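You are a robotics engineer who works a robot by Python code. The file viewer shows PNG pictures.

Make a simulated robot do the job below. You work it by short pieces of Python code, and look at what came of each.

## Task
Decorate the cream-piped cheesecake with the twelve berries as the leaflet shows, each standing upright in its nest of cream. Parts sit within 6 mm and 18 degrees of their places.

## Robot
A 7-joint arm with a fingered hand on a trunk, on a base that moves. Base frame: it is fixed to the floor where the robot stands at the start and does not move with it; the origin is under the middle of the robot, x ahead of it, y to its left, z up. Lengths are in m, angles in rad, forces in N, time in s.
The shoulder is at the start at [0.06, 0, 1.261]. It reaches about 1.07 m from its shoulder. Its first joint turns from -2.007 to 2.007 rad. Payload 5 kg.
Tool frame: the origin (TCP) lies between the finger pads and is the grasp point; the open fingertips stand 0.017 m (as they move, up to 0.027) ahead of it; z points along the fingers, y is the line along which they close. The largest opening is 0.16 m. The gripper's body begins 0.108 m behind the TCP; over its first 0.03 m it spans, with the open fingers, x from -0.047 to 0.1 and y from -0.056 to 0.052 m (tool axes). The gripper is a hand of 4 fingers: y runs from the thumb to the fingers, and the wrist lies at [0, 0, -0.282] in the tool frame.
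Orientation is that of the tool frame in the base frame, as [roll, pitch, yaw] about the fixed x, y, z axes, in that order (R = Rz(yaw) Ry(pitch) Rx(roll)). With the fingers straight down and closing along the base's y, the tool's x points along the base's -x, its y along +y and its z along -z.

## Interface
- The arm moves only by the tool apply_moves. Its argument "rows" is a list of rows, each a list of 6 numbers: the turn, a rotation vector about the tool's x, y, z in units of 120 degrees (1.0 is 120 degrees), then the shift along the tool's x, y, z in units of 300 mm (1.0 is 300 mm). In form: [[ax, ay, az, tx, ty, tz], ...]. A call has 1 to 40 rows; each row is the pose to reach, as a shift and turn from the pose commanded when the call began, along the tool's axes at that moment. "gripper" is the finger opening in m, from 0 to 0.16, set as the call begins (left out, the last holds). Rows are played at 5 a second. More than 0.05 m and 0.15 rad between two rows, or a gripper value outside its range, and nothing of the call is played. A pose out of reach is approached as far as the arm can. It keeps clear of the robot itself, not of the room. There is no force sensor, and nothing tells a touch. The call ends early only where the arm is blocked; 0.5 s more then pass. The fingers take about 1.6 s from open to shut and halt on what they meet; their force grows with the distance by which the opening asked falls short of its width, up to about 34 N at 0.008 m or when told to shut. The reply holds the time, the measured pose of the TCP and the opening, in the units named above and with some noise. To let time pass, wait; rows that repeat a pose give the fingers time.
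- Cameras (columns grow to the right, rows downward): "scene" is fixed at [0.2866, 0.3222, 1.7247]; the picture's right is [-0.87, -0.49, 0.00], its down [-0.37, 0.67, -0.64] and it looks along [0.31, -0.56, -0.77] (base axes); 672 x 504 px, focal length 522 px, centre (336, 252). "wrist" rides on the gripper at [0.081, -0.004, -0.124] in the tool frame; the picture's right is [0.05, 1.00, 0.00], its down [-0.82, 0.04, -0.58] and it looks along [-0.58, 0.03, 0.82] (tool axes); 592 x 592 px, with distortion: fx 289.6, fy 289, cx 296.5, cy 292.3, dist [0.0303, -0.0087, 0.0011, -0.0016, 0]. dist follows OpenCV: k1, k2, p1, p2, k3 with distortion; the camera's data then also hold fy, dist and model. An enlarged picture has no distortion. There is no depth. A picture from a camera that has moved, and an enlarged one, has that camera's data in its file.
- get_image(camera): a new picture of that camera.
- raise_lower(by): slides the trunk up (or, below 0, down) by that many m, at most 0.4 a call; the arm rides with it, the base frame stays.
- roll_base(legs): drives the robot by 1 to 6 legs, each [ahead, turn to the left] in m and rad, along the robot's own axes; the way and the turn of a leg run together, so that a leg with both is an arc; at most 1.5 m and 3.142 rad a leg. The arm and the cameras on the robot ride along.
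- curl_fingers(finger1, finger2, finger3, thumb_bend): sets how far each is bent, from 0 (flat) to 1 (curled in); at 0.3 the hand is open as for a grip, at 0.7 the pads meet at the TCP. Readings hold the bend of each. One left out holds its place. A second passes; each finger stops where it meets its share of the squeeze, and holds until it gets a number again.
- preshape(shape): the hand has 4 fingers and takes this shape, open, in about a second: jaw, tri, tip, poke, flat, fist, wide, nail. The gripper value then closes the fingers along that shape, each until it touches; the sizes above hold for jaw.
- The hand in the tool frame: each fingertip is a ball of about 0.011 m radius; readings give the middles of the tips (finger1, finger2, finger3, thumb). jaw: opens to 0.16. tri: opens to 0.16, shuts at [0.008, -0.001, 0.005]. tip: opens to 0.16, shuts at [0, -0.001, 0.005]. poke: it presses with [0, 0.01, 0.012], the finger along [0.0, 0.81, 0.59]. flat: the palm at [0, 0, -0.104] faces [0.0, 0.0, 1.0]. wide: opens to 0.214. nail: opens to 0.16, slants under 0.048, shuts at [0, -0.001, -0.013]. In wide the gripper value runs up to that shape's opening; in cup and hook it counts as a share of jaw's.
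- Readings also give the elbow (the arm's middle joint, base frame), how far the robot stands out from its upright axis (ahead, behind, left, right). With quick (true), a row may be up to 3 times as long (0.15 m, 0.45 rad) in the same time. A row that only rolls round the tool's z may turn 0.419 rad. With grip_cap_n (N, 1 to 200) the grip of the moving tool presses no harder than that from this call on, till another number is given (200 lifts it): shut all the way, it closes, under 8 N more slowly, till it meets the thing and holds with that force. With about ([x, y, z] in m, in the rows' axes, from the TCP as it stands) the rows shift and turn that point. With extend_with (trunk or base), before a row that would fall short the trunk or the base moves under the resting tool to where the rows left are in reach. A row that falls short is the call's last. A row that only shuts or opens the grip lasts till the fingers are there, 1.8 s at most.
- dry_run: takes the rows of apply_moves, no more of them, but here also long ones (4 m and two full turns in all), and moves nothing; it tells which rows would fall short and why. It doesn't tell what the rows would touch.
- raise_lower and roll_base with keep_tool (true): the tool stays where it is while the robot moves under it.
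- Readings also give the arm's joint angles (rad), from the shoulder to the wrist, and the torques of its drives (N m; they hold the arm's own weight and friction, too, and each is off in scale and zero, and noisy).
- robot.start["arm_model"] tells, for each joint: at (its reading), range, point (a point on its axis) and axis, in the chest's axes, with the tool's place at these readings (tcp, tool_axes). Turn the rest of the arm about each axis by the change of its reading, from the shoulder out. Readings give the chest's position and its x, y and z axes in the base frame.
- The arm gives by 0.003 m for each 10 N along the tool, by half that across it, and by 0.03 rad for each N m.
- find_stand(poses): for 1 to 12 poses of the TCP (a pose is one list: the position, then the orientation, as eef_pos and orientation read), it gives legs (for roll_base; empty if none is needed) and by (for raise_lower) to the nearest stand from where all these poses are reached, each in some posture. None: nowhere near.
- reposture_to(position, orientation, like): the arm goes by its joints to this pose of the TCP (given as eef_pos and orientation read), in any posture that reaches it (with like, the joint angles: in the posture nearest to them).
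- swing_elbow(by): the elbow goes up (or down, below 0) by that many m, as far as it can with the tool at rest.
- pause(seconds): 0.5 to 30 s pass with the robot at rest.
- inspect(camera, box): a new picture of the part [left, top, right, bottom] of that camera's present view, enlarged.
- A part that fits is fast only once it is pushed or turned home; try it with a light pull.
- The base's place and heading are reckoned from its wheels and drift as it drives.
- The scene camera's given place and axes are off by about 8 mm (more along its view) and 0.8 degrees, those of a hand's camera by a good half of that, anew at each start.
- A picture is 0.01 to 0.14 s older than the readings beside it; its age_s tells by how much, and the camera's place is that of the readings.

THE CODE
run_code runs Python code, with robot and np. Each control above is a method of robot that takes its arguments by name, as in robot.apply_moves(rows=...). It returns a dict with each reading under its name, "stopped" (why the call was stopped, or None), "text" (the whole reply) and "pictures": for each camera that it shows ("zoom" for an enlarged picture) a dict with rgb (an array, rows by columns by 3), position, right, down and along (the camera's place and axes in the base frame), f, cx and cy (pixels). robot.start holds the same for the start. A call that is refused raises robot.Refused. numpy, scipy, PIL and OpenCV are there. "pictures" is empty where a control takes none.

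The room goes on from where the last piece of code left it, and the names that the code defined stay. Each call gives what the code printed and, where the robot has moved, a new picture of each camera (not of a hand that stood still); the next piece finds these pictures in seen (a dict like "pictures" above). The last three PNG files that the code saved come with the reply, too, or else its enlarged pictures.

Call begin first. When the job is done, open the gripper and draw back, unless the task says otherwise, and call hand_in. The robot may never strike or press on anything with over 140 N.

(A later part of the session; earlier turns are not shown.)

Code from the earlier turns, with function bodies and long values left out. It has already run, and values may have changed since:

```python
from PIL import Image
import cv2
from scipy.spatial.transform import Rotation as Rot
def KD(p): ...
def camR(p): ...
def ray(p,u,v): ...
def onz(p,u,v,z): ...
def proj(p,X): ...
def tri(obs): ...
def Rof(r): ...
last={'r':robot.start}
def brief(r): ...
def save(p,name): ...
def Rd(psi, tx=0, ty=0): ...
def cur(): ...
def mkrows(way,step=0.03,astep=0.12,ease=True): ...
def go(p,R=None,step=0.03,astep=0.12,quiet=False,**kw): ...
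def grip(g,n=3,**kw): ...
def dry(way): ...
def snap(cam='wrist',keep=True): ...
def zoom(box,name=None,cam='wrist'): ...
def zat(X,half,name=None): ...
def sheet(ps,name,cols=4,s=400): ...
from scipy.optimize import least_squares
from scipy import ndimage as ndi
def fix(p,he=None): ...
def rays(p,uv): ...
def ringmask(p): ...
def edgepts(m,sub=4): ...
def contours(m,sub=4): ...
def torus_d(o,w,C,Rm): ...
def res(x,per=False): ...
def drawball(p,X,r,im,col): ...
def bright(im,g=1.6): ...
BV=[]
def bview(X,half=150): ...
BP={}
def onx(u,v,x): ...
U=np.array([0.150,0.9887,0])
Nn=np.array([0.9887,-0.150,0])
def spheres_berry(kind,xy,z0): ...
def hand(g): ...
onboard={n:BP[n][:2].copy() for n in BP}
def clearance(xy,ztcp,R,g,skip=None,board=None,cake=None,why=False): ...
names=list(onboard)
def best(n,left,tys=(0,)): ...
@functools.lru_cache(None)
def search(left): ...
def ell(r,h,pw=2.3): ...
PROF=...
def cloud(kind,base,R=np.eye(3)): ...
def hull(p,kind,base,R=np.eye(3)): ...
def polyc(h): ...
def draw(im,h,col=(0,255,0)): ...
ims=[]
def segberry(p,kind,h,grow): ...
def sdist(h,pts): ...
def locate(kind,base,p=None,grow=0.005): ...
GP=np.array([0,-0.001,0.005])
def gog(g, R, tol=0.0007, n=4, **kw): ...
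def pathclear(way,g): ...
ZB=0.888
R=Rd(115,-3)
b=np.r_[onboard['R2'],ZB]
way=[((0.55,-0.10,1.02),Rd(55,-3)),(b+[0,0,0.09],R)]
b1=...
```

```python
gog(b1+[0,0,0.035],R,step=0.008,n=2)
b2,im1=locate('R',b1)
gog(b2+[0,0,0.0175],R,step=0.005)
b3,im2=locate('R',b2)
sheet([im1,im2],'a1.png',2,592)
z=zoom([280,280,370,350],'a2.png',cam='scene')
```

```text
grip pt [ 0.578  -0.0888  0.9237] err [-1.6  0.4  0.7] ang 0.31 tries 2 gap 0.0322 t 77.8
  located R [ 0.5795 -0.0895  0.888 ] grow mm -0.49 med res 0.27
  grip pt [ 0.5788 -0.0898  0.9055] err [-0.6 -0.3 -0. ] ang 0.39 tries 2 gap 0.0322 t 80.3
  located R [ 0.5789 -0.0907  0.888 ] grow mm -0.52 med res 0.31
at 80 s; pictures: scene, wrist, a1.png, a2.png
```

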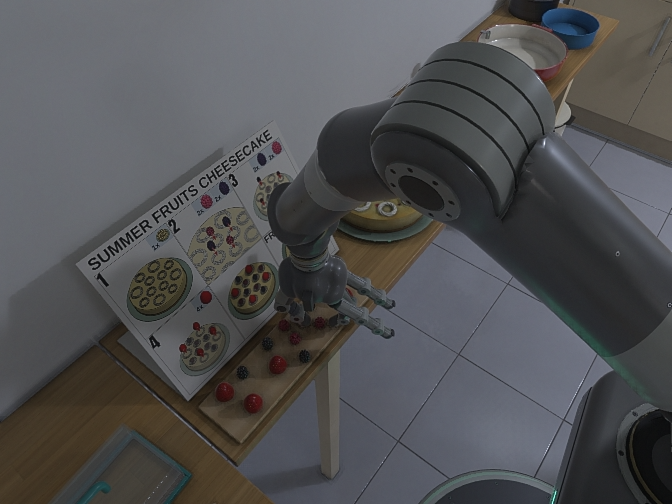

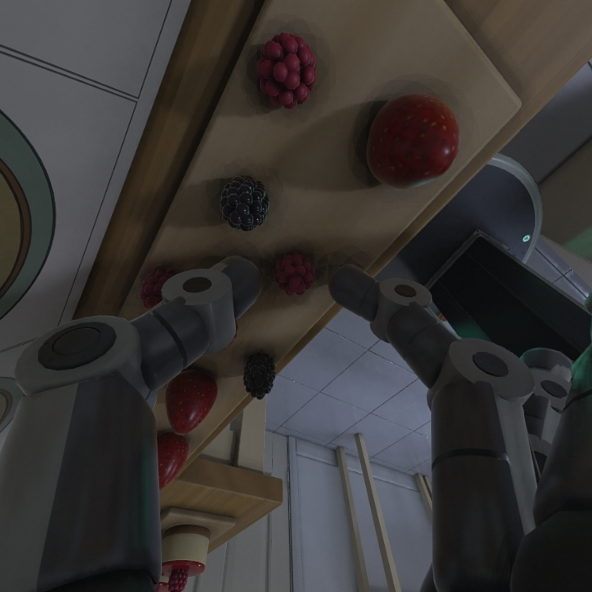

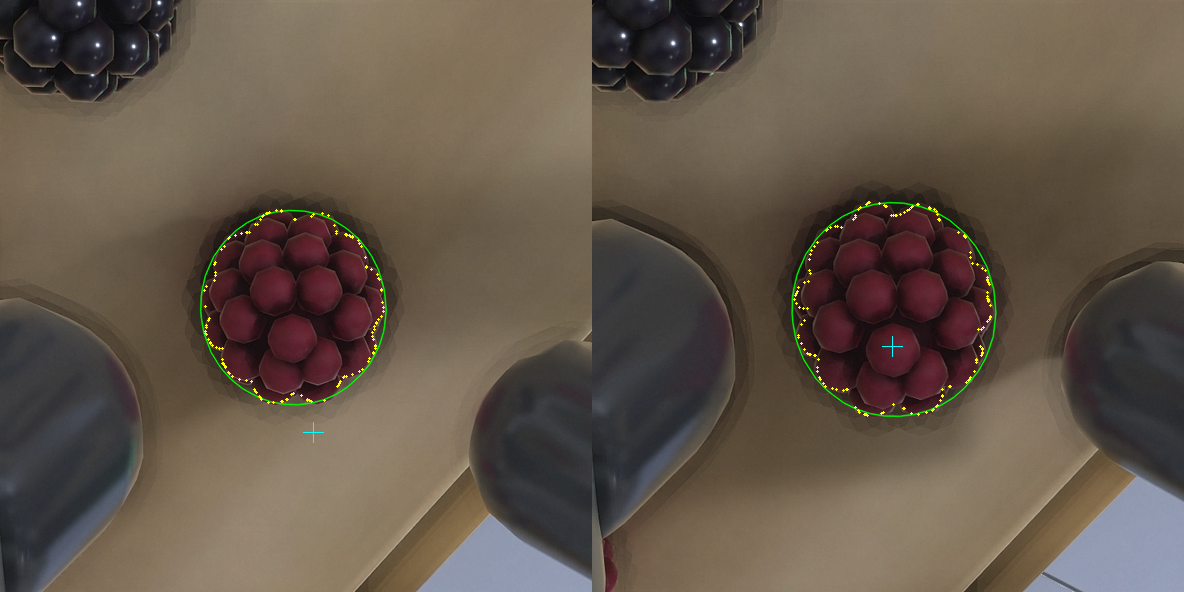

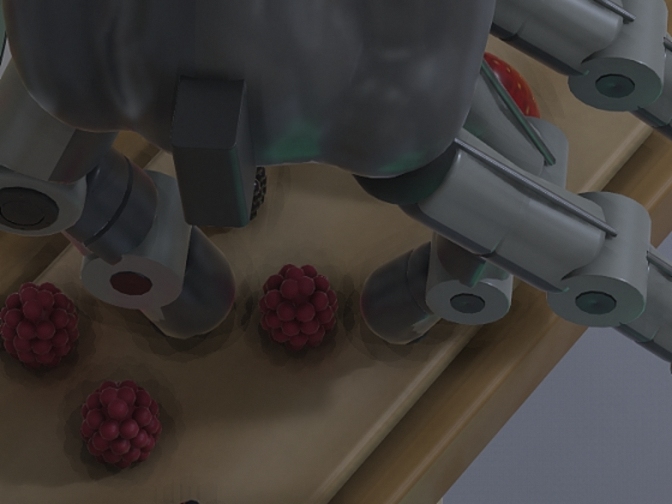

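```python
r=grip(0.0,1,grip_cap_n=2); print(r['t'],r['finger_gap'],r['fingertips'])
for i in range(2):
    r=robot.pause(seconds=0.6); last['r']=r; print(r['t'],r['finger_gap'],r['fingertips'][1],r['fingertips'][3])
b4,im=locate('R',b3); Image.fromarray(im).save('a1.png')
z=zoom([280,280,370,350],'a2.png',cam='scene')
```

```text
81.8 0.0149 [[0.0301, 0.1175, -0.0091], [0.0, 0.0188, 0.0057], [-0.0303, 0.117, -0.0088], [-0.0004, -0.0192, 0.0039]]
82.4 0.0146 [0.0, 0.0188, 0.0057] [-0.0004, -0.0192, 0.0039]
83.0 0.0146 [0.0, 0.0188, 0.0057] [-0.0004, -0.0192, 0.0039]
  located R [ 0.5779 -0.0914  0.888 ] grow mm -0.67 med res 0.51
at 83 s; pictures: scene, wrist, a1.png, a2.png
```

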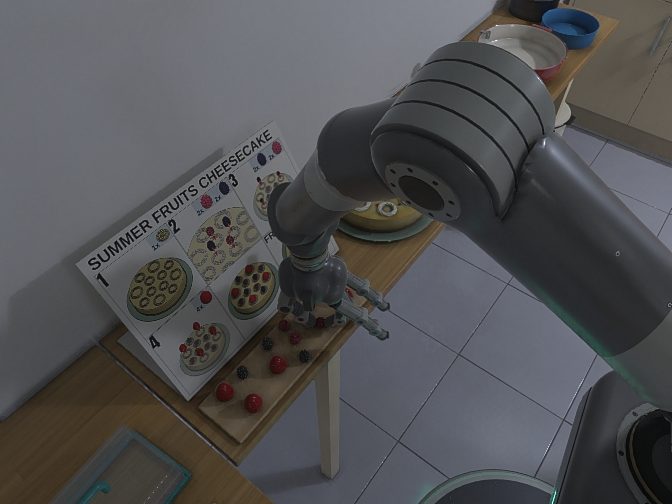

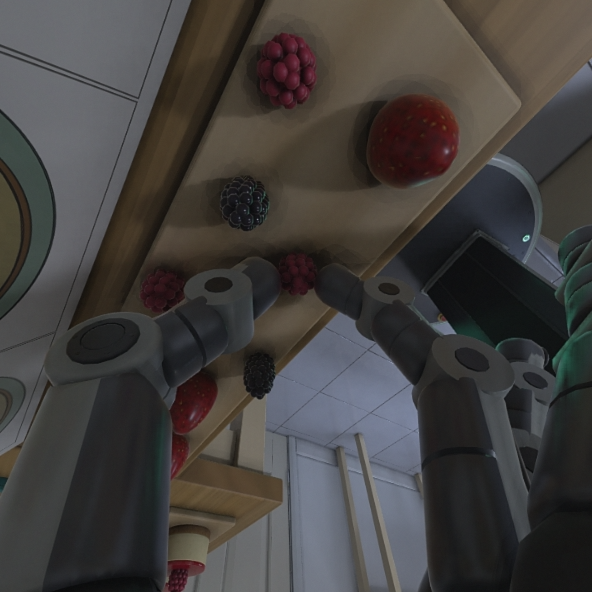

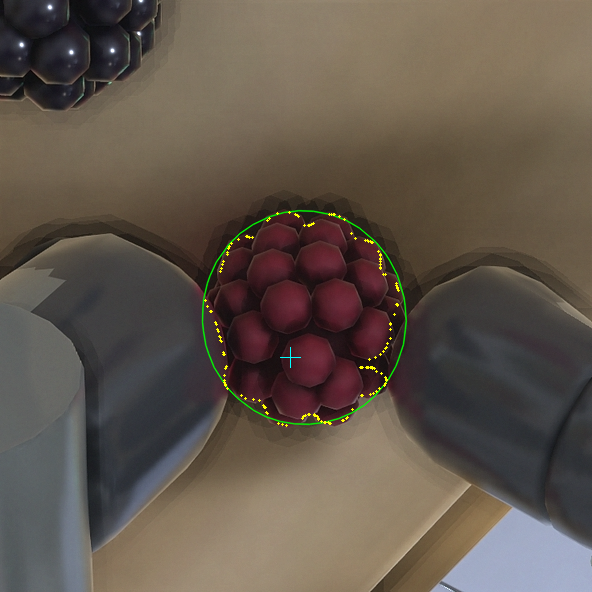

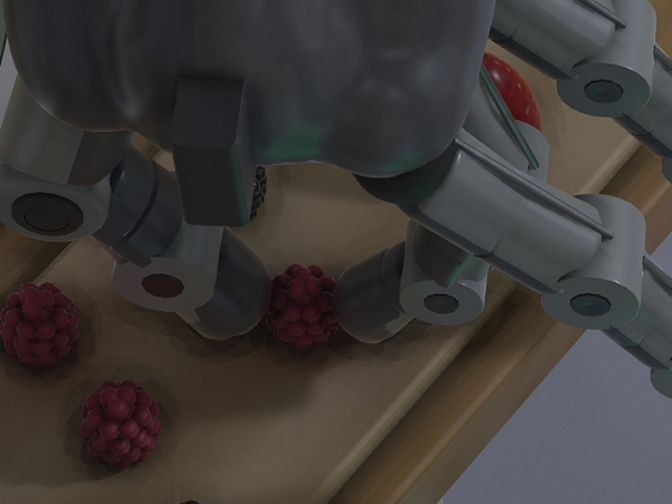

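```python
tp,tR=cur(); HELD=tR.T@(b4-tp); HUP=tR.T@np.array([0,0,1.]); print('base in tool',HELD)
go(tp+[0,0,0.03],tR,step=0.005); go(tp+[0,0,0.10],tR,step=0.015)
r=robot.pause(seconds=0.5); last['r']=r; print(r['finger_gap'],r['fingertips'])
tp,tR=cur(); b5,im=locate('R',tp+tR@HELD); print(tR.T@(b5-tp)); Image.fromarray(im).save('a1.png')
```

```text
base in tool [ 0.0011 -0.0004  0.0227]
t 84.8 pos [ 0.5783 -0.0882  0.9404] err mm [ 0.1  1.9 -0.3] ang 0.16 gap 0.0147 stopped None
t 86.3 pos [ 0.5785 -0.0893  1.0131] err mm [0.3 0.8 2.4] ang 0.0 gap 0.0116 stopped None
0.0001 [[0.0301, 0.1231, -0.014], [0.0, 0.0094, 0.0073], [-0.0309, 0.1188, -0.0112], [0.0003, -0.0092, 0.0056]]
Traceback (most recent call last):
  File "code23", line 4, in <module>
    tp,tR=cur(); b5,im=locate('R',tp+tR@HELD); print(tR.T@(b5-tp)); Image.fromarray(im).save('a1.png')
                       ~~~~~~^^^^^^^^^^^^^^^^
  File "code19", line 21, in locate
    m=segberry(q,kind,hull(q,kind,base),(grow if it==0 else 0.002)*sc)
  File "code19", line 10, in segberry
    lab,n=ndi.label(m); k=np.argmax([((lab==i+1)&core).sum() for i in range(n)])+1
                          ~~~~~~~~~^^^^^^^^^^^^^^^^^^^^^^^^^^^^^^^^^^^^^^^^^^^^^
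ValueError: attempt to get argmax of an empty sequence
at 87 s; pictures: scene, wrist, 183_zoom.png
```

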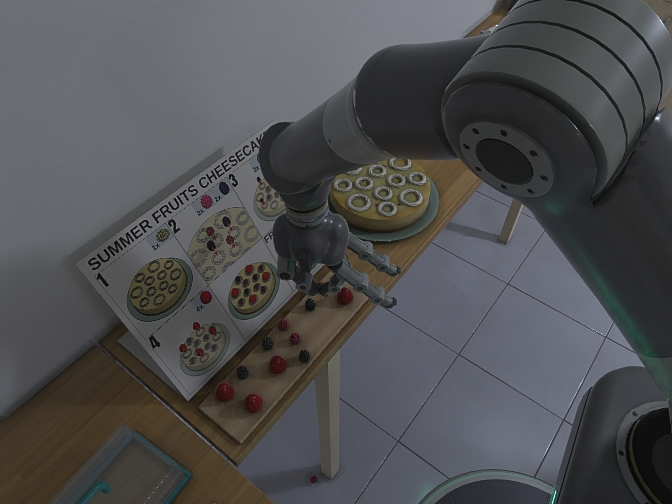

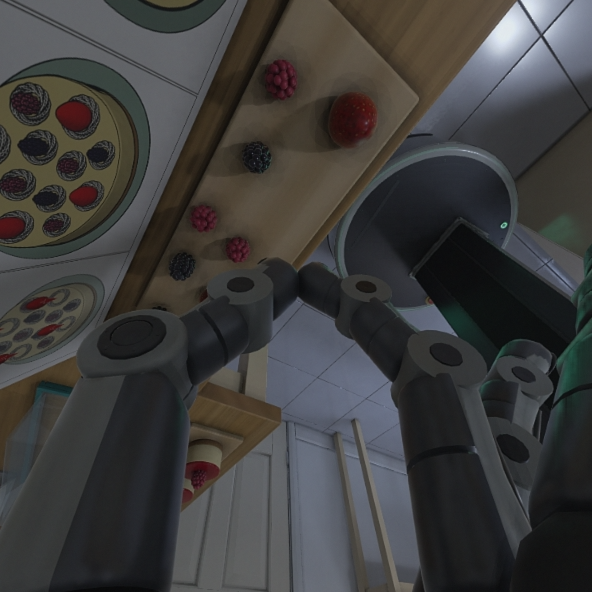

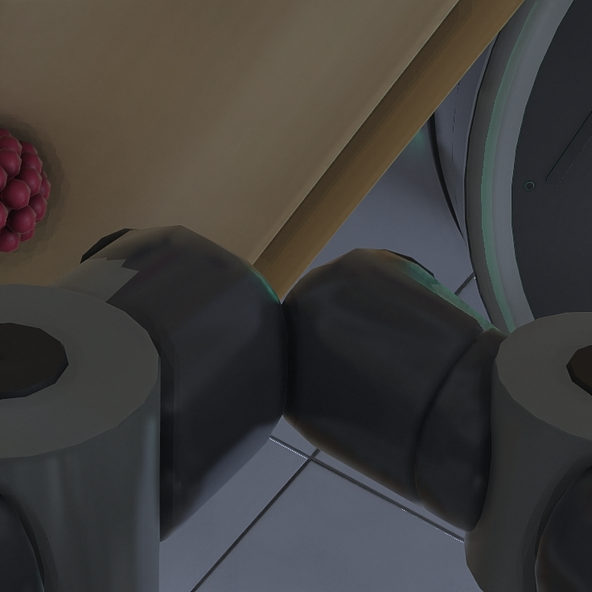

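```python
robot.pause(seconds=2)
z=zoom([270,440,360,504],'a1.png',cam='scene')
z2=zoom([190,265,380,450],'a2.png',cam='scene')
s=snap('scene'); print(s['position'],onz(s,313,479,0.01),onz(s,330,478,0.0))
```

```text
[0.2866 0.3222 1.7247] [ 0.5904 -0.0765  0.01  ] [ 0.5467 -0.1075  0.    ]
at 90 s; pictures: scene, wrist, a1.png, a2.png
```

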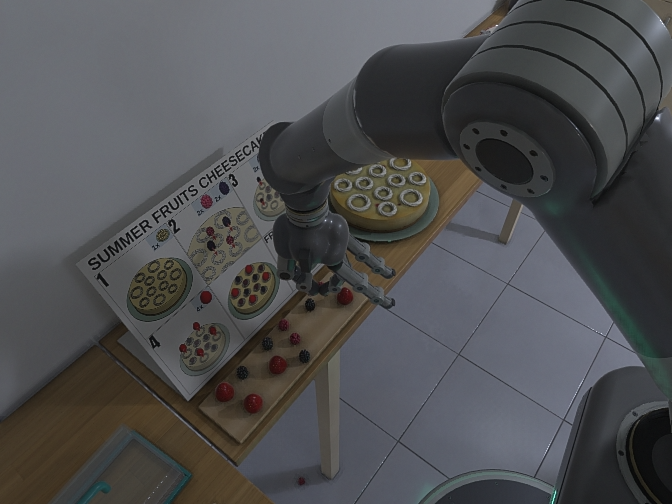

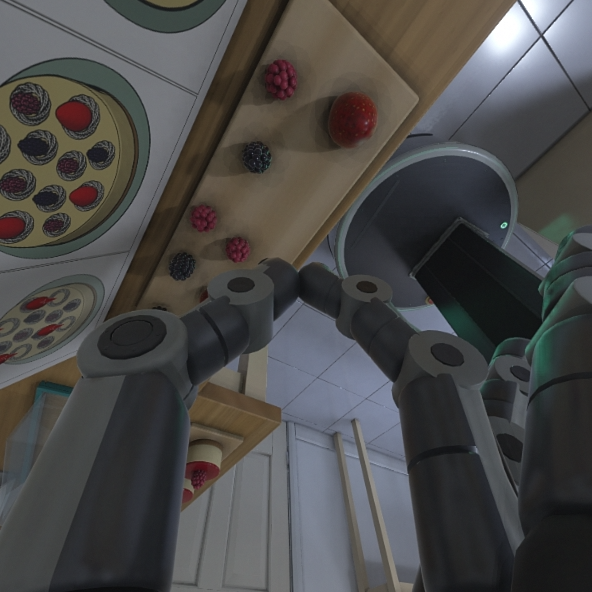

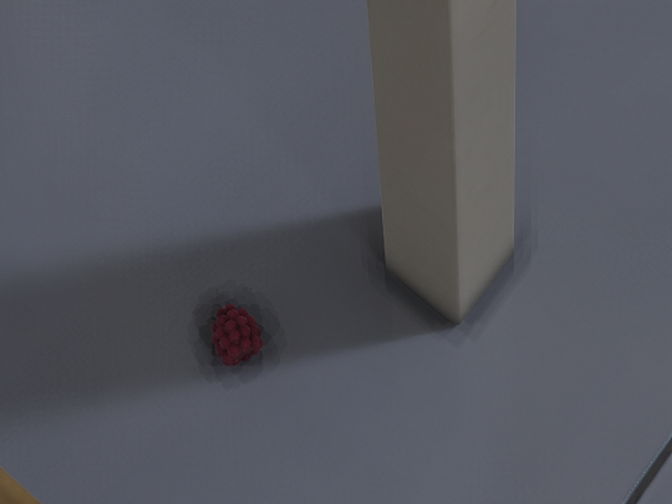

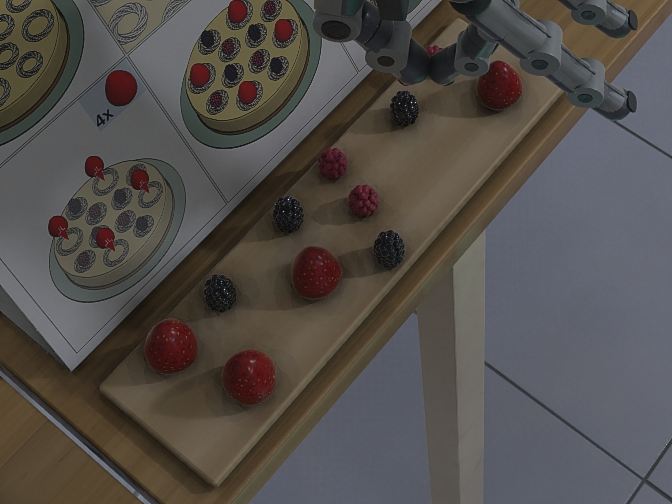

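```python
way=[((0.50,-0.02,1.03),Rd(55,0)),((0.41,0.03,1.0),Rd(-7,0))]
print(dry(way),pathclear(way,0.04))
for p_,R_ in way: go(p_,R_,gripper=0.05)
print(last['r']['text'])
```

```text
every row is in reach
fingertips at the last pose, as now bent (base frame): [[0.393, 0.147, 1.003], [0.41, 0.038, 0.99], [0.453, 0.14, 1.005], [0.408, 0.018, 0.993]] (np.float64(0.0827), 'leaf')
t 92.3 pos [ 0.4988 -0.0218  1.0278] err mm [-1.2 -1.8 -2.2] ang 0.56 gap 0.0479 stopped None
t 94.7 pos [0.4084 0.0308 1.0004] err mm [-1.6  0.8  0.4] ang 0.18 gap 0.0479 stopped None
t: 94.7
eef_pos: [0.4084, 0.0308, 1.0004]
orientation: [3.139, -0.001, 3.021]
finger_gap: 0.0479
shape: tip
bend: [0.05, 0.57, 0.05, 0.58]
fingertips: [[0.03, 0.1192, -0.0111], [-0.0002, 0.0342, 0.0074], [-0.0302, 0.1199, -0.0097], [0.0001, -0.0369, 0.0047]]
joint angles: [-0.963, 0.466, -0.955, 2.414, -2.227, -0.668, 1.269]
joint torques: [2.43, -16.75, -3.23, -6.47, -0.07, -0.15, 0.01]
elbow: [0.1965, 0.1409, 1.5969]
joints allow a turn about the tool's z of: [1.92, -4.712]
trunk travel left (down, up): [-0.87, 0.12]
robot x, y, heading: [0.0025, -0.0019, 0.001]
stands out: [0.473, 0.302, 0.345, 0.345]
chest position: [0.0005, 0.0004, 1.2611]
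chest axes: [[1.0, 0.0, 0.0001], [0.0, 1.0, -0.0003], [-0.0001, 0.0003, 1.0]]
at 95 s; pictures: scene, wrist
```

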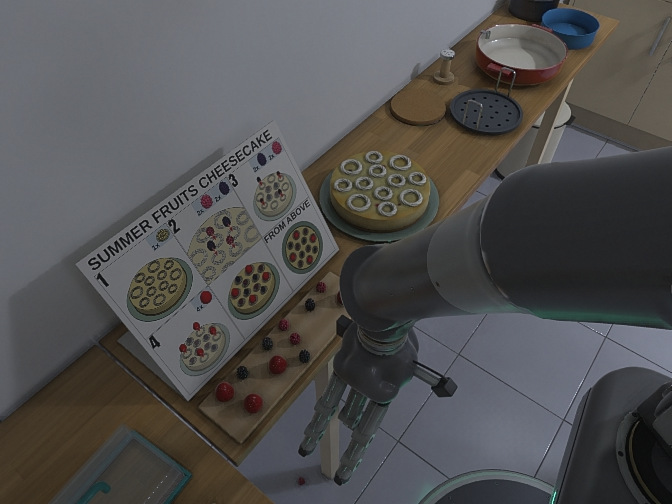

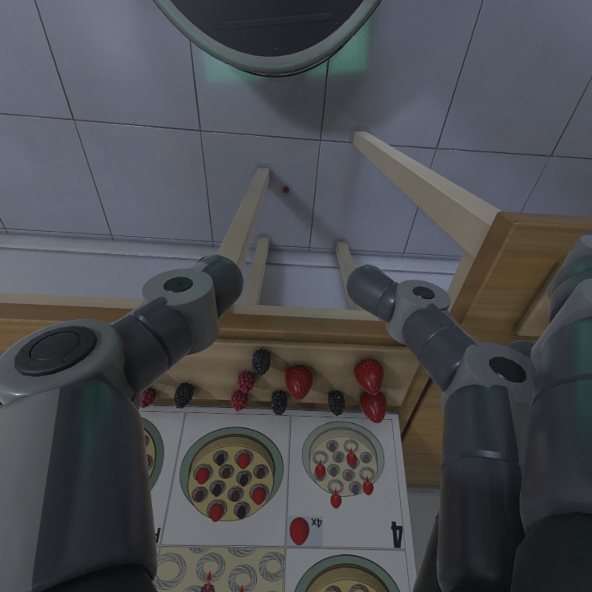

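```python
w=fix(snap()); s=snap('scene')
print('berry',onz(w,286,189,0.01),onz(s,301,481,0.01))
for n,(u,v,z) in dict(corner=(502,212,0.88),far=(592,216,0.88),join=(403,405,0.88),leg2=(360,135,0),leg2b=(353,140,0),leg1=(264,167,0),leg1l=(270,169,0),leg1r=(258,168,0),legb=(263,237,0),legb2=(341,242,0),edge=(300,312,0.88),base=(275,76,0.25),wallfoot=(150,245,0)).items(): print(n,onz(w,u,v,z))
z=zoom([240,150,320,230],'a1.png')
```

```text
berry [ 0.6242 -0.0146  0.01  ] [ 0.6201 -0.0532  0.01  ]
corner [0.4237 0.1998 0.88  ]
far [0.4312 0.2738 0.88  ]
join [0.6831 0.1601 0.88  ]
leg2 [0.4631 0.2476 0.    ]
leg2b [0.4768 0.2249 0.    ]
leg1 [ 0.5468 -0.0881  0.    ]
leg1l [ 0.5545 -0.0674  0.    ]
leg1r [ 0.5491 -0.11    0.    ]
legb [ 0.8139 -0.1234  0.    ]
legb2 [0.8527 0.1984 0.    ]
edge [0.5194 0.0304 0.88  ]
base [ 0.3011 -0.0108  0.25  ]
wallfoot [ 0.8269 -0.5946  0.    ]
at 95 s; pictures: a1.png
```

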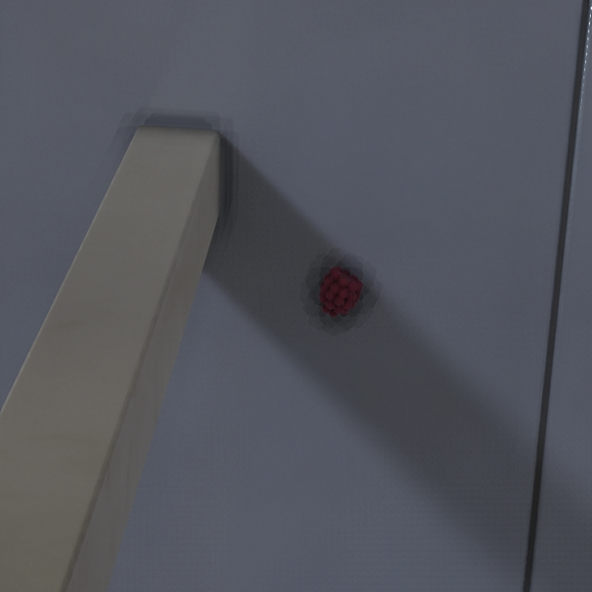

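```python
go((0.405,-0.01,1.0),Rd(-7))
r=robot.raise_lower(by=-0.35); last['r']=r; brief(r)
if not r['stopped']:
    r=robot.raise_lower(by=-0.25); last['r']=r
print(r['text'])
```

```text
t 95.5 pos [ 0.4066 -0.0093  0.999 ] err mm [ 1.6  0.7 -1. ] ang 0.24 gap 0.0479 stopped None
t 100.3 pos [0.4056, -0.009, 0.6506] ori [3.141, -0.002, 3.018] gap 0.0479 stopped None
t: 103.9
eef_pos: [0.4051, -0.0093, 0.4002]
orientation: [3.141, -0.002, 3.018]
finger_gap: 0.0479
shape: tip
bend: [0.05, 0.57, 0.05, 0.58]
fingertips: [[0.03, 0.1192, -0.0111], [0.0001, 0.036, 0.0066], [-0.0302, 0.1199, -0.0097], [0.0001, -0.0369, 0.0047]]
joint angles: [-0.852, 0.466, -0.955, 2.426, -2.218, -0.658, 1.145]
joint torques: [2.38, -15.54, -3.21, -5.95, 0.1, -0.07, -0.01]
elbow: [0.2116, 0.1237, 0.9983]
trunk travel left (down, up): [-0.27, 0.72]
robot x, y, heading: [0.0025, -0.0019, 0.001]
stands out: [0.47, 0.302, 0.345, 0.345]
chest position: [-0.0009, 0.0006, 0.6618]
chest axes: [[1.0, 0.0, 0.0], [0.0, 1.0, -0.0001], [0.0, 0.0001, 1.0]]
at 104 s; pictures: scene, wrist
```

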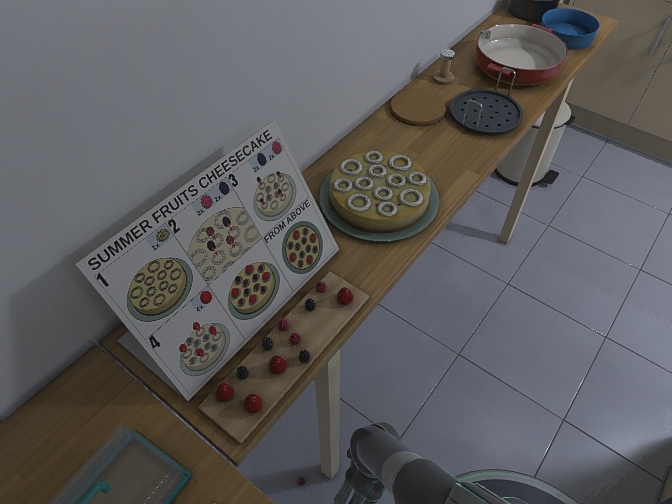

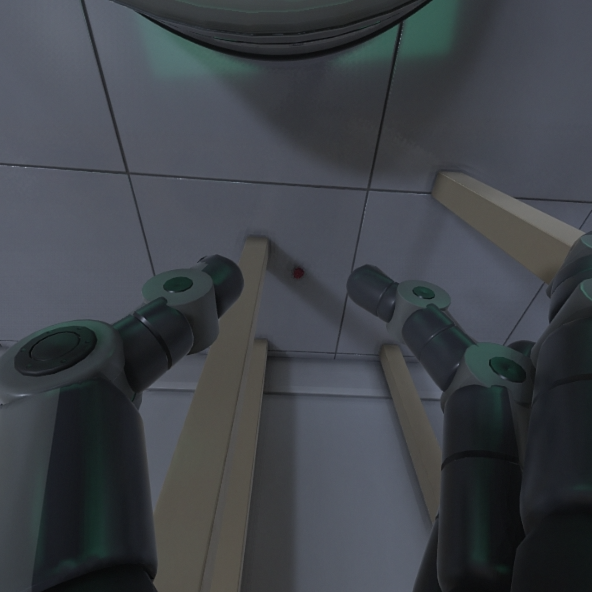

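```python
w1=fix(snap())
for n,(u,v,z) in dict(berry=(298,272,0.01),legFL=(270,238,0),legFR=(247,236,0),leg2=(440,171,0),leg2b=(432,192,0)).items(): print(n,onz(w1,u,v,z))
print(dry([((0.45,0.03,0.36),Rd(-7))]))
go((0.45,0.03,0.36),Rd(-7))
r=robot.raise_lower(by=-0.2); last['r']=r; print(r['text'])
z=zat(np.array([0.62,-0.02,0.01]),40); Image.fromarray(bright(z['rgb'],2)).save('a1.png')
```

```text
berry [ 0.6257 -0.0179  0.01  ]
legFL [ 0.5538 -0.0673  0.    ]
legFR [ 0.5475 -0.1103  0.    ]
leg2 [0.451  0.2273 0.    ]
leg2b [0.4847 0.2215 0.    ]
every row is in reach
fingertips at the last pose, as now bent (base frame): [[0.436, 0.151, 0.369], [0.455, 0.065, 0.352], [0.495, 0.144, 0.369], [0.447, -0.008, 0.354]]
t 105.1 pos [0.4499 0.0294 0.3595] err mm [-0.1 -0.6 -0.5] ang 0.14 gap 0.0479 stopped None
t: 108.0
eef_pos: [0.4512, 0.0299, 0.1601]
orientation: [3.141, -0.002, 3.018]
finger_gap: 0.0479
shape: tip
bend: [0.05, 0.57, 0.05, 0.58]
fingertips: [[0.03, 0.1192, -0.0111], [0.0003, 0.0354, 0.0068], [-0.0302, 0.1199, -0.0097], [0.0001, -0.0369, 0.0047]]
joint angles: [-0.785, 0.62, -0.791, 2.295, -2.091, -0.656, 1.162]
joint torques: [2.26, -20.56, -3.6, -5.86, 0.1, -0.06, -0.01]
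elbow: [0.2544, 0.1555, 0.7608]
trunk travel left (down, up): [-0.07, 0.92]
robot x, y, heading: [0.0025, -0.0019, 0.001]
stands out: [0.515, 0.302, 0.345, 0.345]
chest position: [0.0002, -0.0001, 0.4614]
chest axes: [[1.0, 0.0, 0.0], [0.0, 1.0, -0.0001], [0.0, 0.0001, 1.0]]
at 108 s; pictures: scene, wrist, a1.png
```

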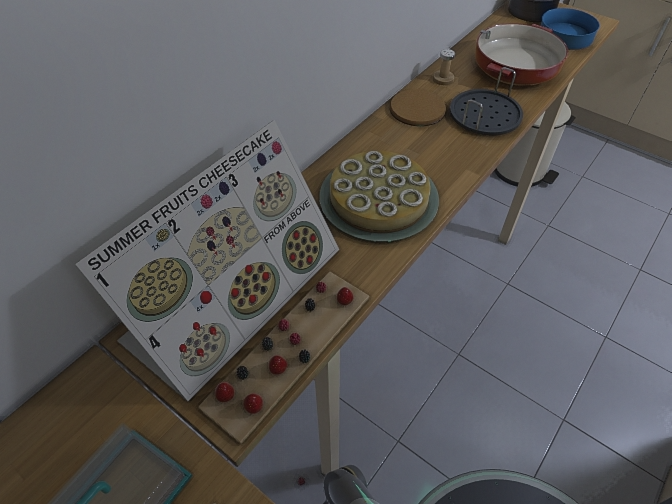

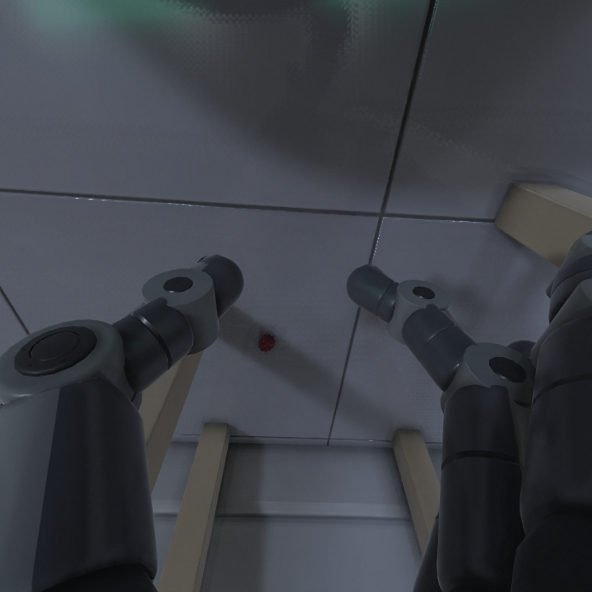

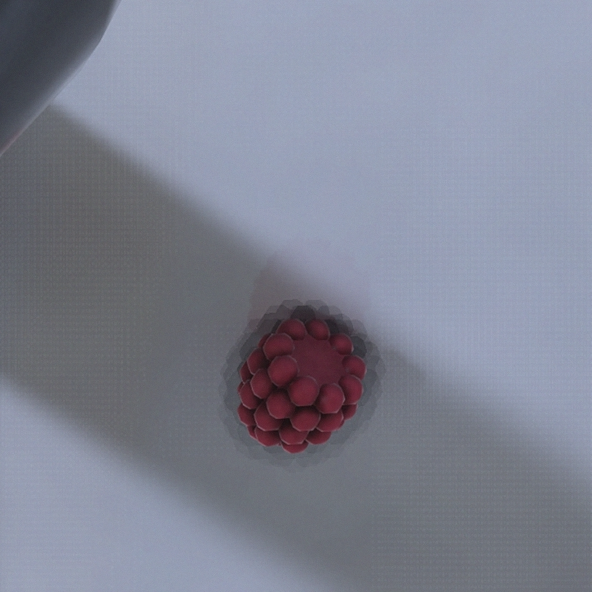

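```python
FV=[z]
FB=np.array([0.6257,-0.018,0.01])
way=[((0.52,0.05,0.10),Rd(-7)),((0.60,0.04,0.07),Rd(-30)),((0.63,0.03,0.07),Rd(-85))]
print(dry(way))
ws=[]
for i,(p_,R_) in enumerate(way):
    go(p_,R_,gripper=0.08); print(last['r']['elbow'],last['r']['joint angles'],last['r']['chest position'])
    if i>0: robot.pause(seconds=0.5); FV.append(zat(FB,40)); ws.append(snap())
sheet([bright(f['rgb'],2) for f in FV],'a1.png',3,592)
sheet([bright(f['rgb'],1.6) for f in ws],'a2.png',2,592)
```

```text
every row is in reach
fingertips at the last pose, as now bent (base frame): [[0.745, 0.07, 0.079], [0.664, 0.032, 0.062], [0.751, 0.01, 0.079], [0.592, 0.026, 0.064]]
t 109.2 pos [0.5194 0.0493 0.0998] err mm [-0.6 -0.7 -0.2] ang 0.25 gap 0.0789 stopped None
[0.316, 0.1753, 0.6966] [-0.675, 0.841, -0.665, 2.061, -1.993, -0.688, 1.183] [0.0002, -0.0001, 0.4614]
t 110.5 pos [0.5988 0.0405 0.0713] err mm [-1.2  0.5  1.3] ang 0.2 gap 0.0789 stopped None
[0.3567, 0.1805, 0.636] [-0.614, 1.03, -0.696, 1.787, -1.936, -0.831, 1.667] [0.0002, -0.0001, 0.4614]
t 112.9 pos [0.6317 0.0307 0.0673] err mm [ 1.7  0.7 -2.7] ang 0.34 gap 0.0789 stopped None
[0.3722, 0.1876, 0.601] [-0.618, 1.127, -0.784, 1.667, -1.836, -0.962, 2.649] [0.0002, -0.0001, 0.4614]
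at 113 s; pictures: scene, wrist, a1.png, a2.png
```

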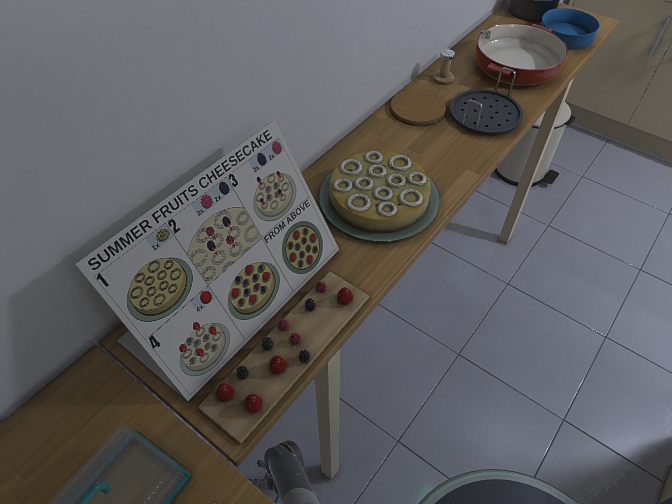

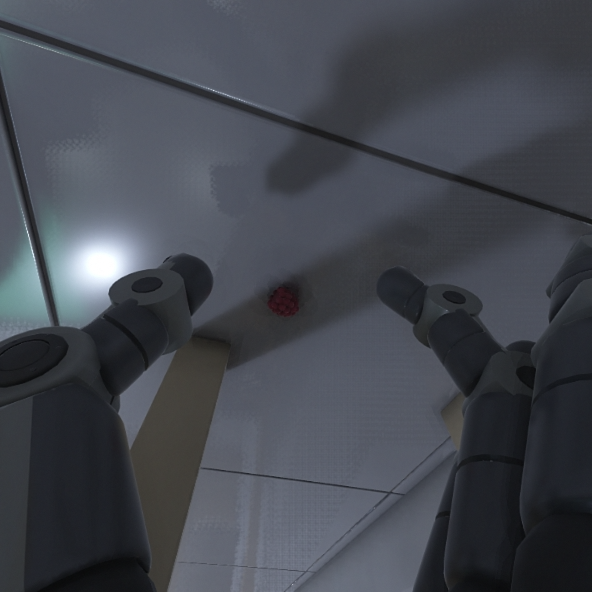

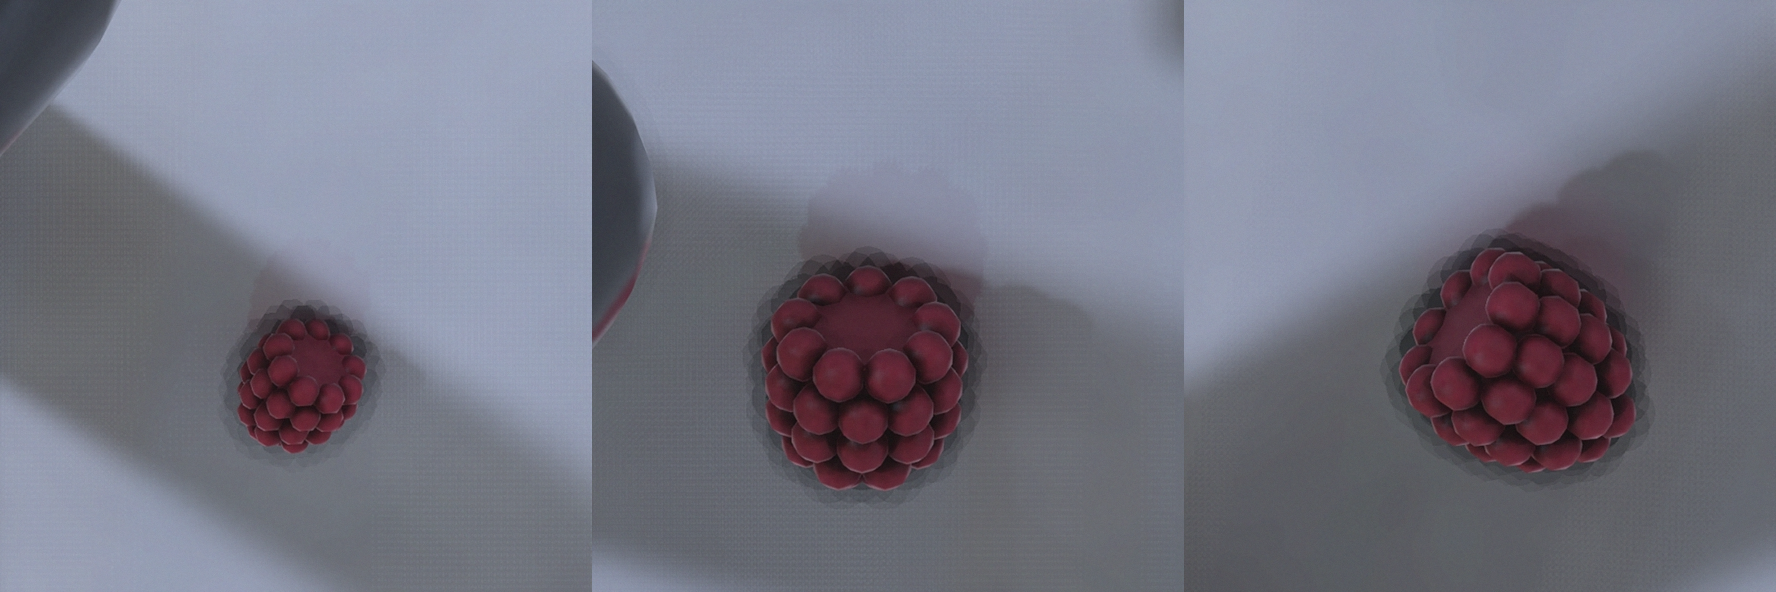

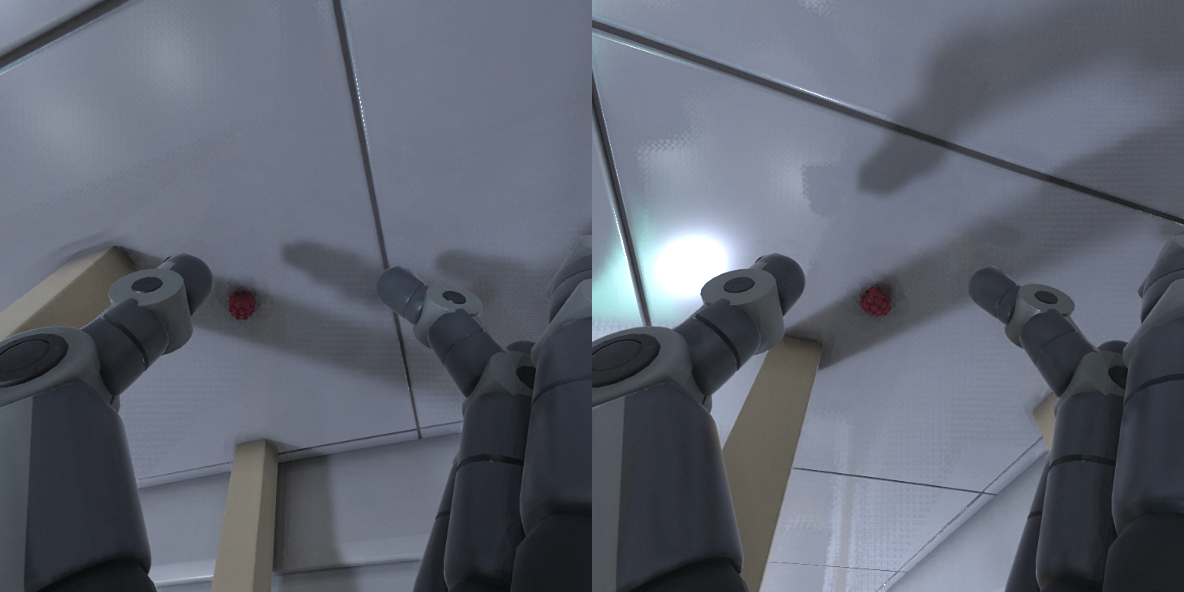

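```python
F=[fix(f) for f in FV]
bc,e=tri([(F[0],318,360),(F[1],276,325),(F[2],273,330)]); print(bc,e)
mc,e=tri([(F[0],300,385),(F[1],273,380),(F[2],333,362)]); print(mc,e)
ax=(mc-bc)/np.linalg.norm(mc-bc); print(ax,np.degrees(np.arctan2(ax[1],ax[0])),np.degrees(np.arccos(ax[2])))
wa,wb=fix(ws[0]),fix(ws[1])
print('leg back-left foot',onz(wb,230,343,0),'front-left foot',onz(wa,116,247,0))
o,w=ray(wb,168,590); print('leg edge high',o+w*(-0.072-o[1])/w[1])
go((0.60,0.06,0.09),Rd(-30),gripper=0.04)
r=robot.preshape(shape='nail'); last['r']=r
NS=[]
for g in (0.05,0.04,0.03,0.02,0.01):
    r=grip(g,5); print(g,r['finger_gap'],r['bend'],r['fingertips'])
    if g in(0.04,0.03,0.02): NS.append(zoom([146,150,446,450]))
sheet([bright(f['rgb'],1.8) for f in NS],'a1.png',3,592)
```

```text
[ 0.6243 -0.0141  0.0123] [0.0025, 0.0009, 0.0017]
[ 0.6305 -0.0179  0.0114] [0.0025, 0.0013, 0.0015]
[ 0.8433 -0.5247 -0.116 ] -31.89123901835121 96.66168267317352
leg back-left foot [ 0.5936 -0.0786  0.    ] front-left foot [ 0.5566 -0.0759  0.    ]
leg edge high [ 0.5962 -0.072   0.1495]
t 115.6 pos [0.6015 0.0588 0.091 ] err mm [ 1.5 -1.2  1. ] ang 0.23 gap 0.0406 stopped None
0.05 0.05 [0.02, 0.61, 0.01, 0.44] [[0.0294, 0.1237, -0.0147], [0.0002, 0.0366, -0.0113], [-0.0302, 0.1254, -0.0152], [0.0011, -0.0382, -0.0123]]
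0.04 0.0432 [0.06, 0.66, 0.08, 0.46] [[0.0299, 0.1184, -0.0101], [0.0001, 0.0282, -0.0128], [-0.0305, 0.1148, -0.0068], [0.0005, -0.0359, -0.0142]]
0.03 0.0308 [0.02, 0.68, 0.02, 0.53] [[0.0298, 0.1257, -0.0152], [0.0002, 0.0255, -0.0114], [-0.0306, 0.1236, -0.0156], [0.0001, -0.0279, -0.0146]]
0.02 0.0204 [0.03, 0.7, 0.01, 0.55] [[0.0295, 0.1219, -0.0128], [-0.0003, 0.0221, -0.012], [-0.03, 0.1251, -0.0156], [-0.0007, -0.0228, -0.0139]]
0.01 0.0107 [0.02, 0.72, 0.03, 0.58] [[0.03, 0.1245, -0.0152], [-0.0003, 0.0164, -0.0117], [-0.029, 0.122, -0.0114], [0.0004, -0.0174, -0.0143]]
at 128 s; pictures: scene, wrist, a1.png
```

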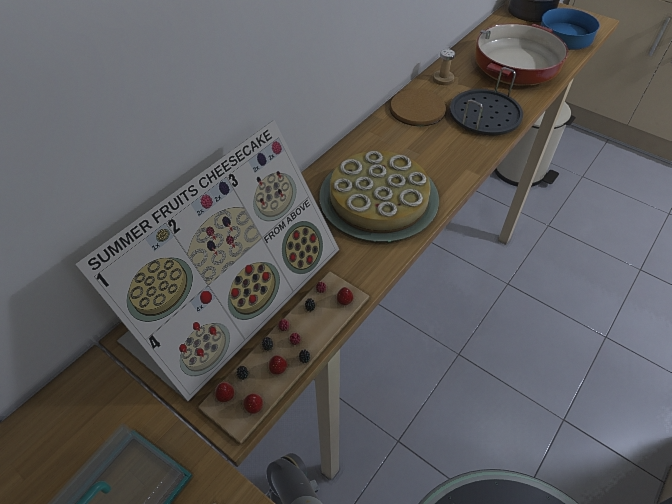

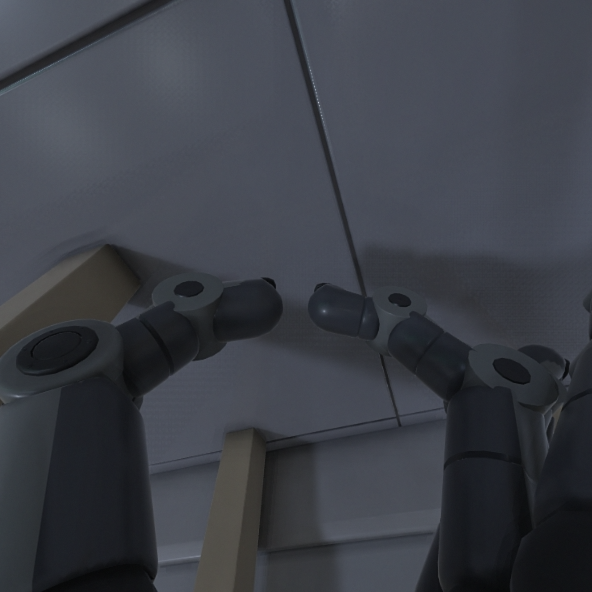

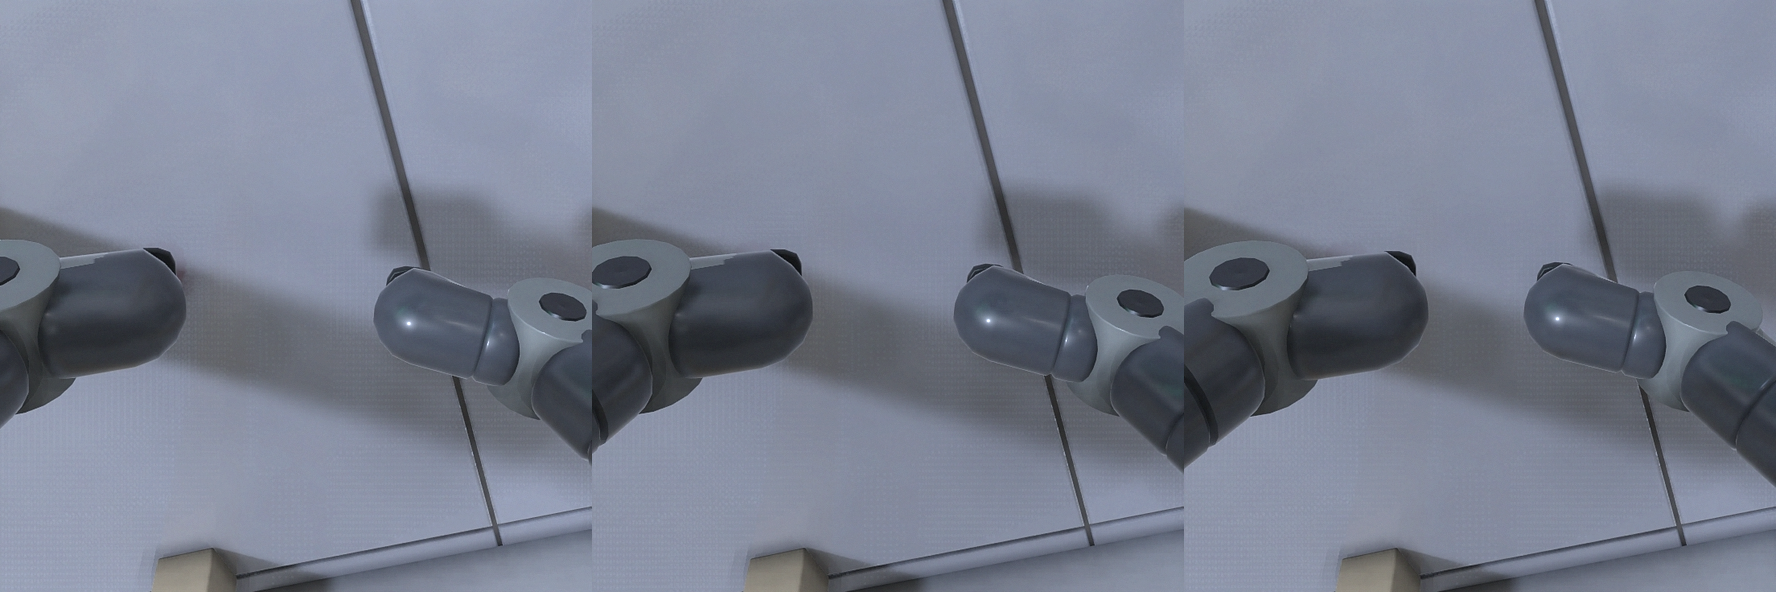

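```python
r=robot.preshape(shape='tip'); last['r']=r; grip(0.034,5)
print(last['r']['elbow'])
r=robot.swing_elbow(by=0.05); last['r']=r; print(r['text'])
```

```text
[0.346, 0.1866, 0.6465]
t: 133.9
eef_pos: [0.6005, 0.0586, 0.0894]
orientation: [3.139, 0.001, 2.615]
finger_gap: 0.0349
shape: tip
bend: [0.02, 0.62, 0.02, 0.61]
fingertips: [[0.0299, 0.1234, -0.0135], [0.0, 0.0271, 0.006], [-0.0299, 0.1226, -0.013], [-0.0004, -0.0293, 0.004]]
joint angles: [-0.18, 0.833, -0.089, 1.789, -2.855, -0.607, 2.257]
joint torques: [1.48, -31.86, -0.37, -7.47, 0.16, -0.02, -0.01]
elbow: [0.3672, 0.0524, 0.6923]
trunk travel left (down, up): [-0.07, 0.92]
robot x, y, heading: [0.0025, -0.0019, 0.001]
stands out: [0.705, 0.302, 0.345, 0.345]
chest position: [0.0001, 0.0004, 0.4611]
chest axes: [[1.0, 0.0, 0.0], [0.0, 1.0, -0.0001], [0.0, 0.0001, 1.0]]
at 134 s; pictures: scene, wrist
```

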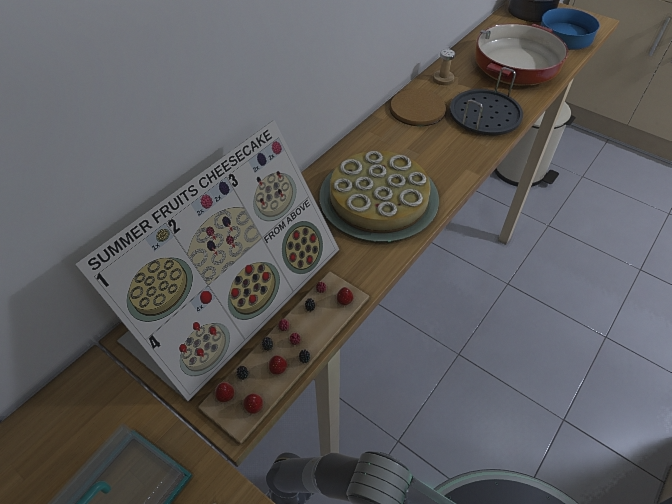

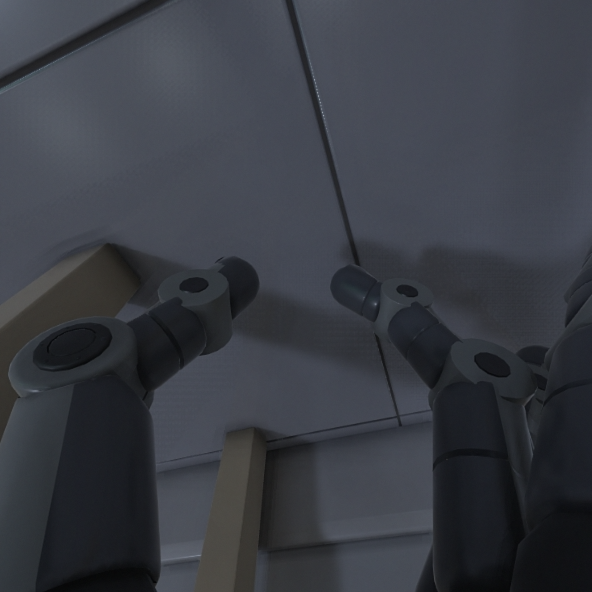

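```python
def legclear(p,R,g):
    P,r=hand(g); W=np.array(p)+P@R.T; out=[]
    for c,hw in (((0.573,-0.097),0.023),((0.83,-0.125),0.025),((0.47,0.245),0.025),((0.87,0.2),0.025)):
        d=W[:,:2]-c; D=np.abs(np.c_[d@Nn[:2],d@U[:2]])-hw
        out.append(round(float((np.linalg.norm(np.maximum(D,0),axis=1)-r).min()),4))
    return out,'floor',np.round(np.sort(W[:,2]-r)[:4],4)
FB=np.array([0.630,-0.017,0.0105])
for psi,ty in((-45,-28),(-50,-20),(-55,-15),(-10,12),(0,0)):
    R=Rd(psi,-3,ty); print(psi,ty,legclear(FB+[0,0,0.002]-R@GP,R,0.032))
def blob(X,half=50):
    p=zat(np.array(X),half); q=fix(p); im=cv2.GaussianBlur(p['rgb'],(0,0),1.5).astype(float)+1
    m=im[...,0]/im[...,1]>1.45
    m=ndi.binary_fill_holes(cv2.morphologyEx(m.astype(np.uint8),cv2.MORPH_CLOSE,np.ones((9,9),np.uint8)))
    lab,n=ndi.label(m); c=proj(q,X)[0]
    k=np.argmax([(lab==i+1).sum() for i in range(n)])+1
    h=cv2.convexHull(np.argwhere(lab==k)[:,::-1].astype(np.float32))[:,0]; c,A=polyc(h)
    o=bright(p['rgb'],2); draw(o,h); cv2.drawMarker(o,tuple(np.int32(c)),(0,255,0),1,14)
    cv2.drawMarker(o,tuple(np.int32(proj(q,p['tp']+p['tR']@GP)[0])),(0,255,255),0,20)
    return q,c,A,o
OB=[];ims=[]
for psi,ty,off in((-45,0,(0.01,0.04,0.05)),(-45,-28,(0.0,0.01,0.045))):
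    R=Rd(psi,-3,ty); print(legclear(FB+off-R@GP,R,0.032)); gog(FB+off,R,n=1)
    q,c,A,o=blob(FB); OB.append((q,*c)); ims.append(o); print(onz(q,*c,0.0105),last['r']['elbow'])
print(tri(OB)); sheet(ims,'a1.png',2,592)
```

```text
-45 -28 ([0.0081, 0.1627, 0.0598, 0.1527], 'floor', array([-0.001 ,  0.002 ,  0.0036,  0.0059]))
-50 -20 ([0.0084, 0.1476, 0.091, 0.1533], 'floor', array([-0.001 ,  0.0019,  0.004 ,  0.0061]))
-55 -15 ([0.01, 0.1341, 0.1156, 0.1497], 'floor', array([-0.001 ,  0.0019,  0.0041,  0.0062]))
-10 12 ([0.0113, 0.053, 0.1612, 0.1638], 'floor', array([-0.001 ,  0.0019,  0.0042,  0.0063]))
0 0 ([-0.0124, 0.1243, 0.1426, 0.1833], 'floor', array([-0.001 ,  0.0019,  0.0044,  0.0064]))
([0.0273, 0.1458, 0.1318, 0.117], 'floor', array([0.047 , 0.0499, 0.0524, 0.0544]))
  grip pt [0.6408 0.0236 0.0625] err [0.8 0.6 2. ] ang 0.34 tries 1 gap 0.0349 t 135.5
[ 0.6241 -0.0124  0.0105] [0.3905, 0.0569, 0.66]
([0.018, 0.1716, 0.0498, 0.1456], 'floor', array([0.042 , 0.045 , 0.0466, 0.0489]))
  grip pt [ 0.6286 -0.0071  0.0544] err [-1.4 -0.1 -1.1] ang 0.36 tries 1 gap 0.0349 t 137.4
[ 0.63   -0.0218  0.0105] [0.3508, 0.1791, 0.6495]
(array([ 0.6194, -0.0079,  0.0243]), [0.0023, 0.0023])
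at 137 s; pictures: scene, wrist, a1.png
```

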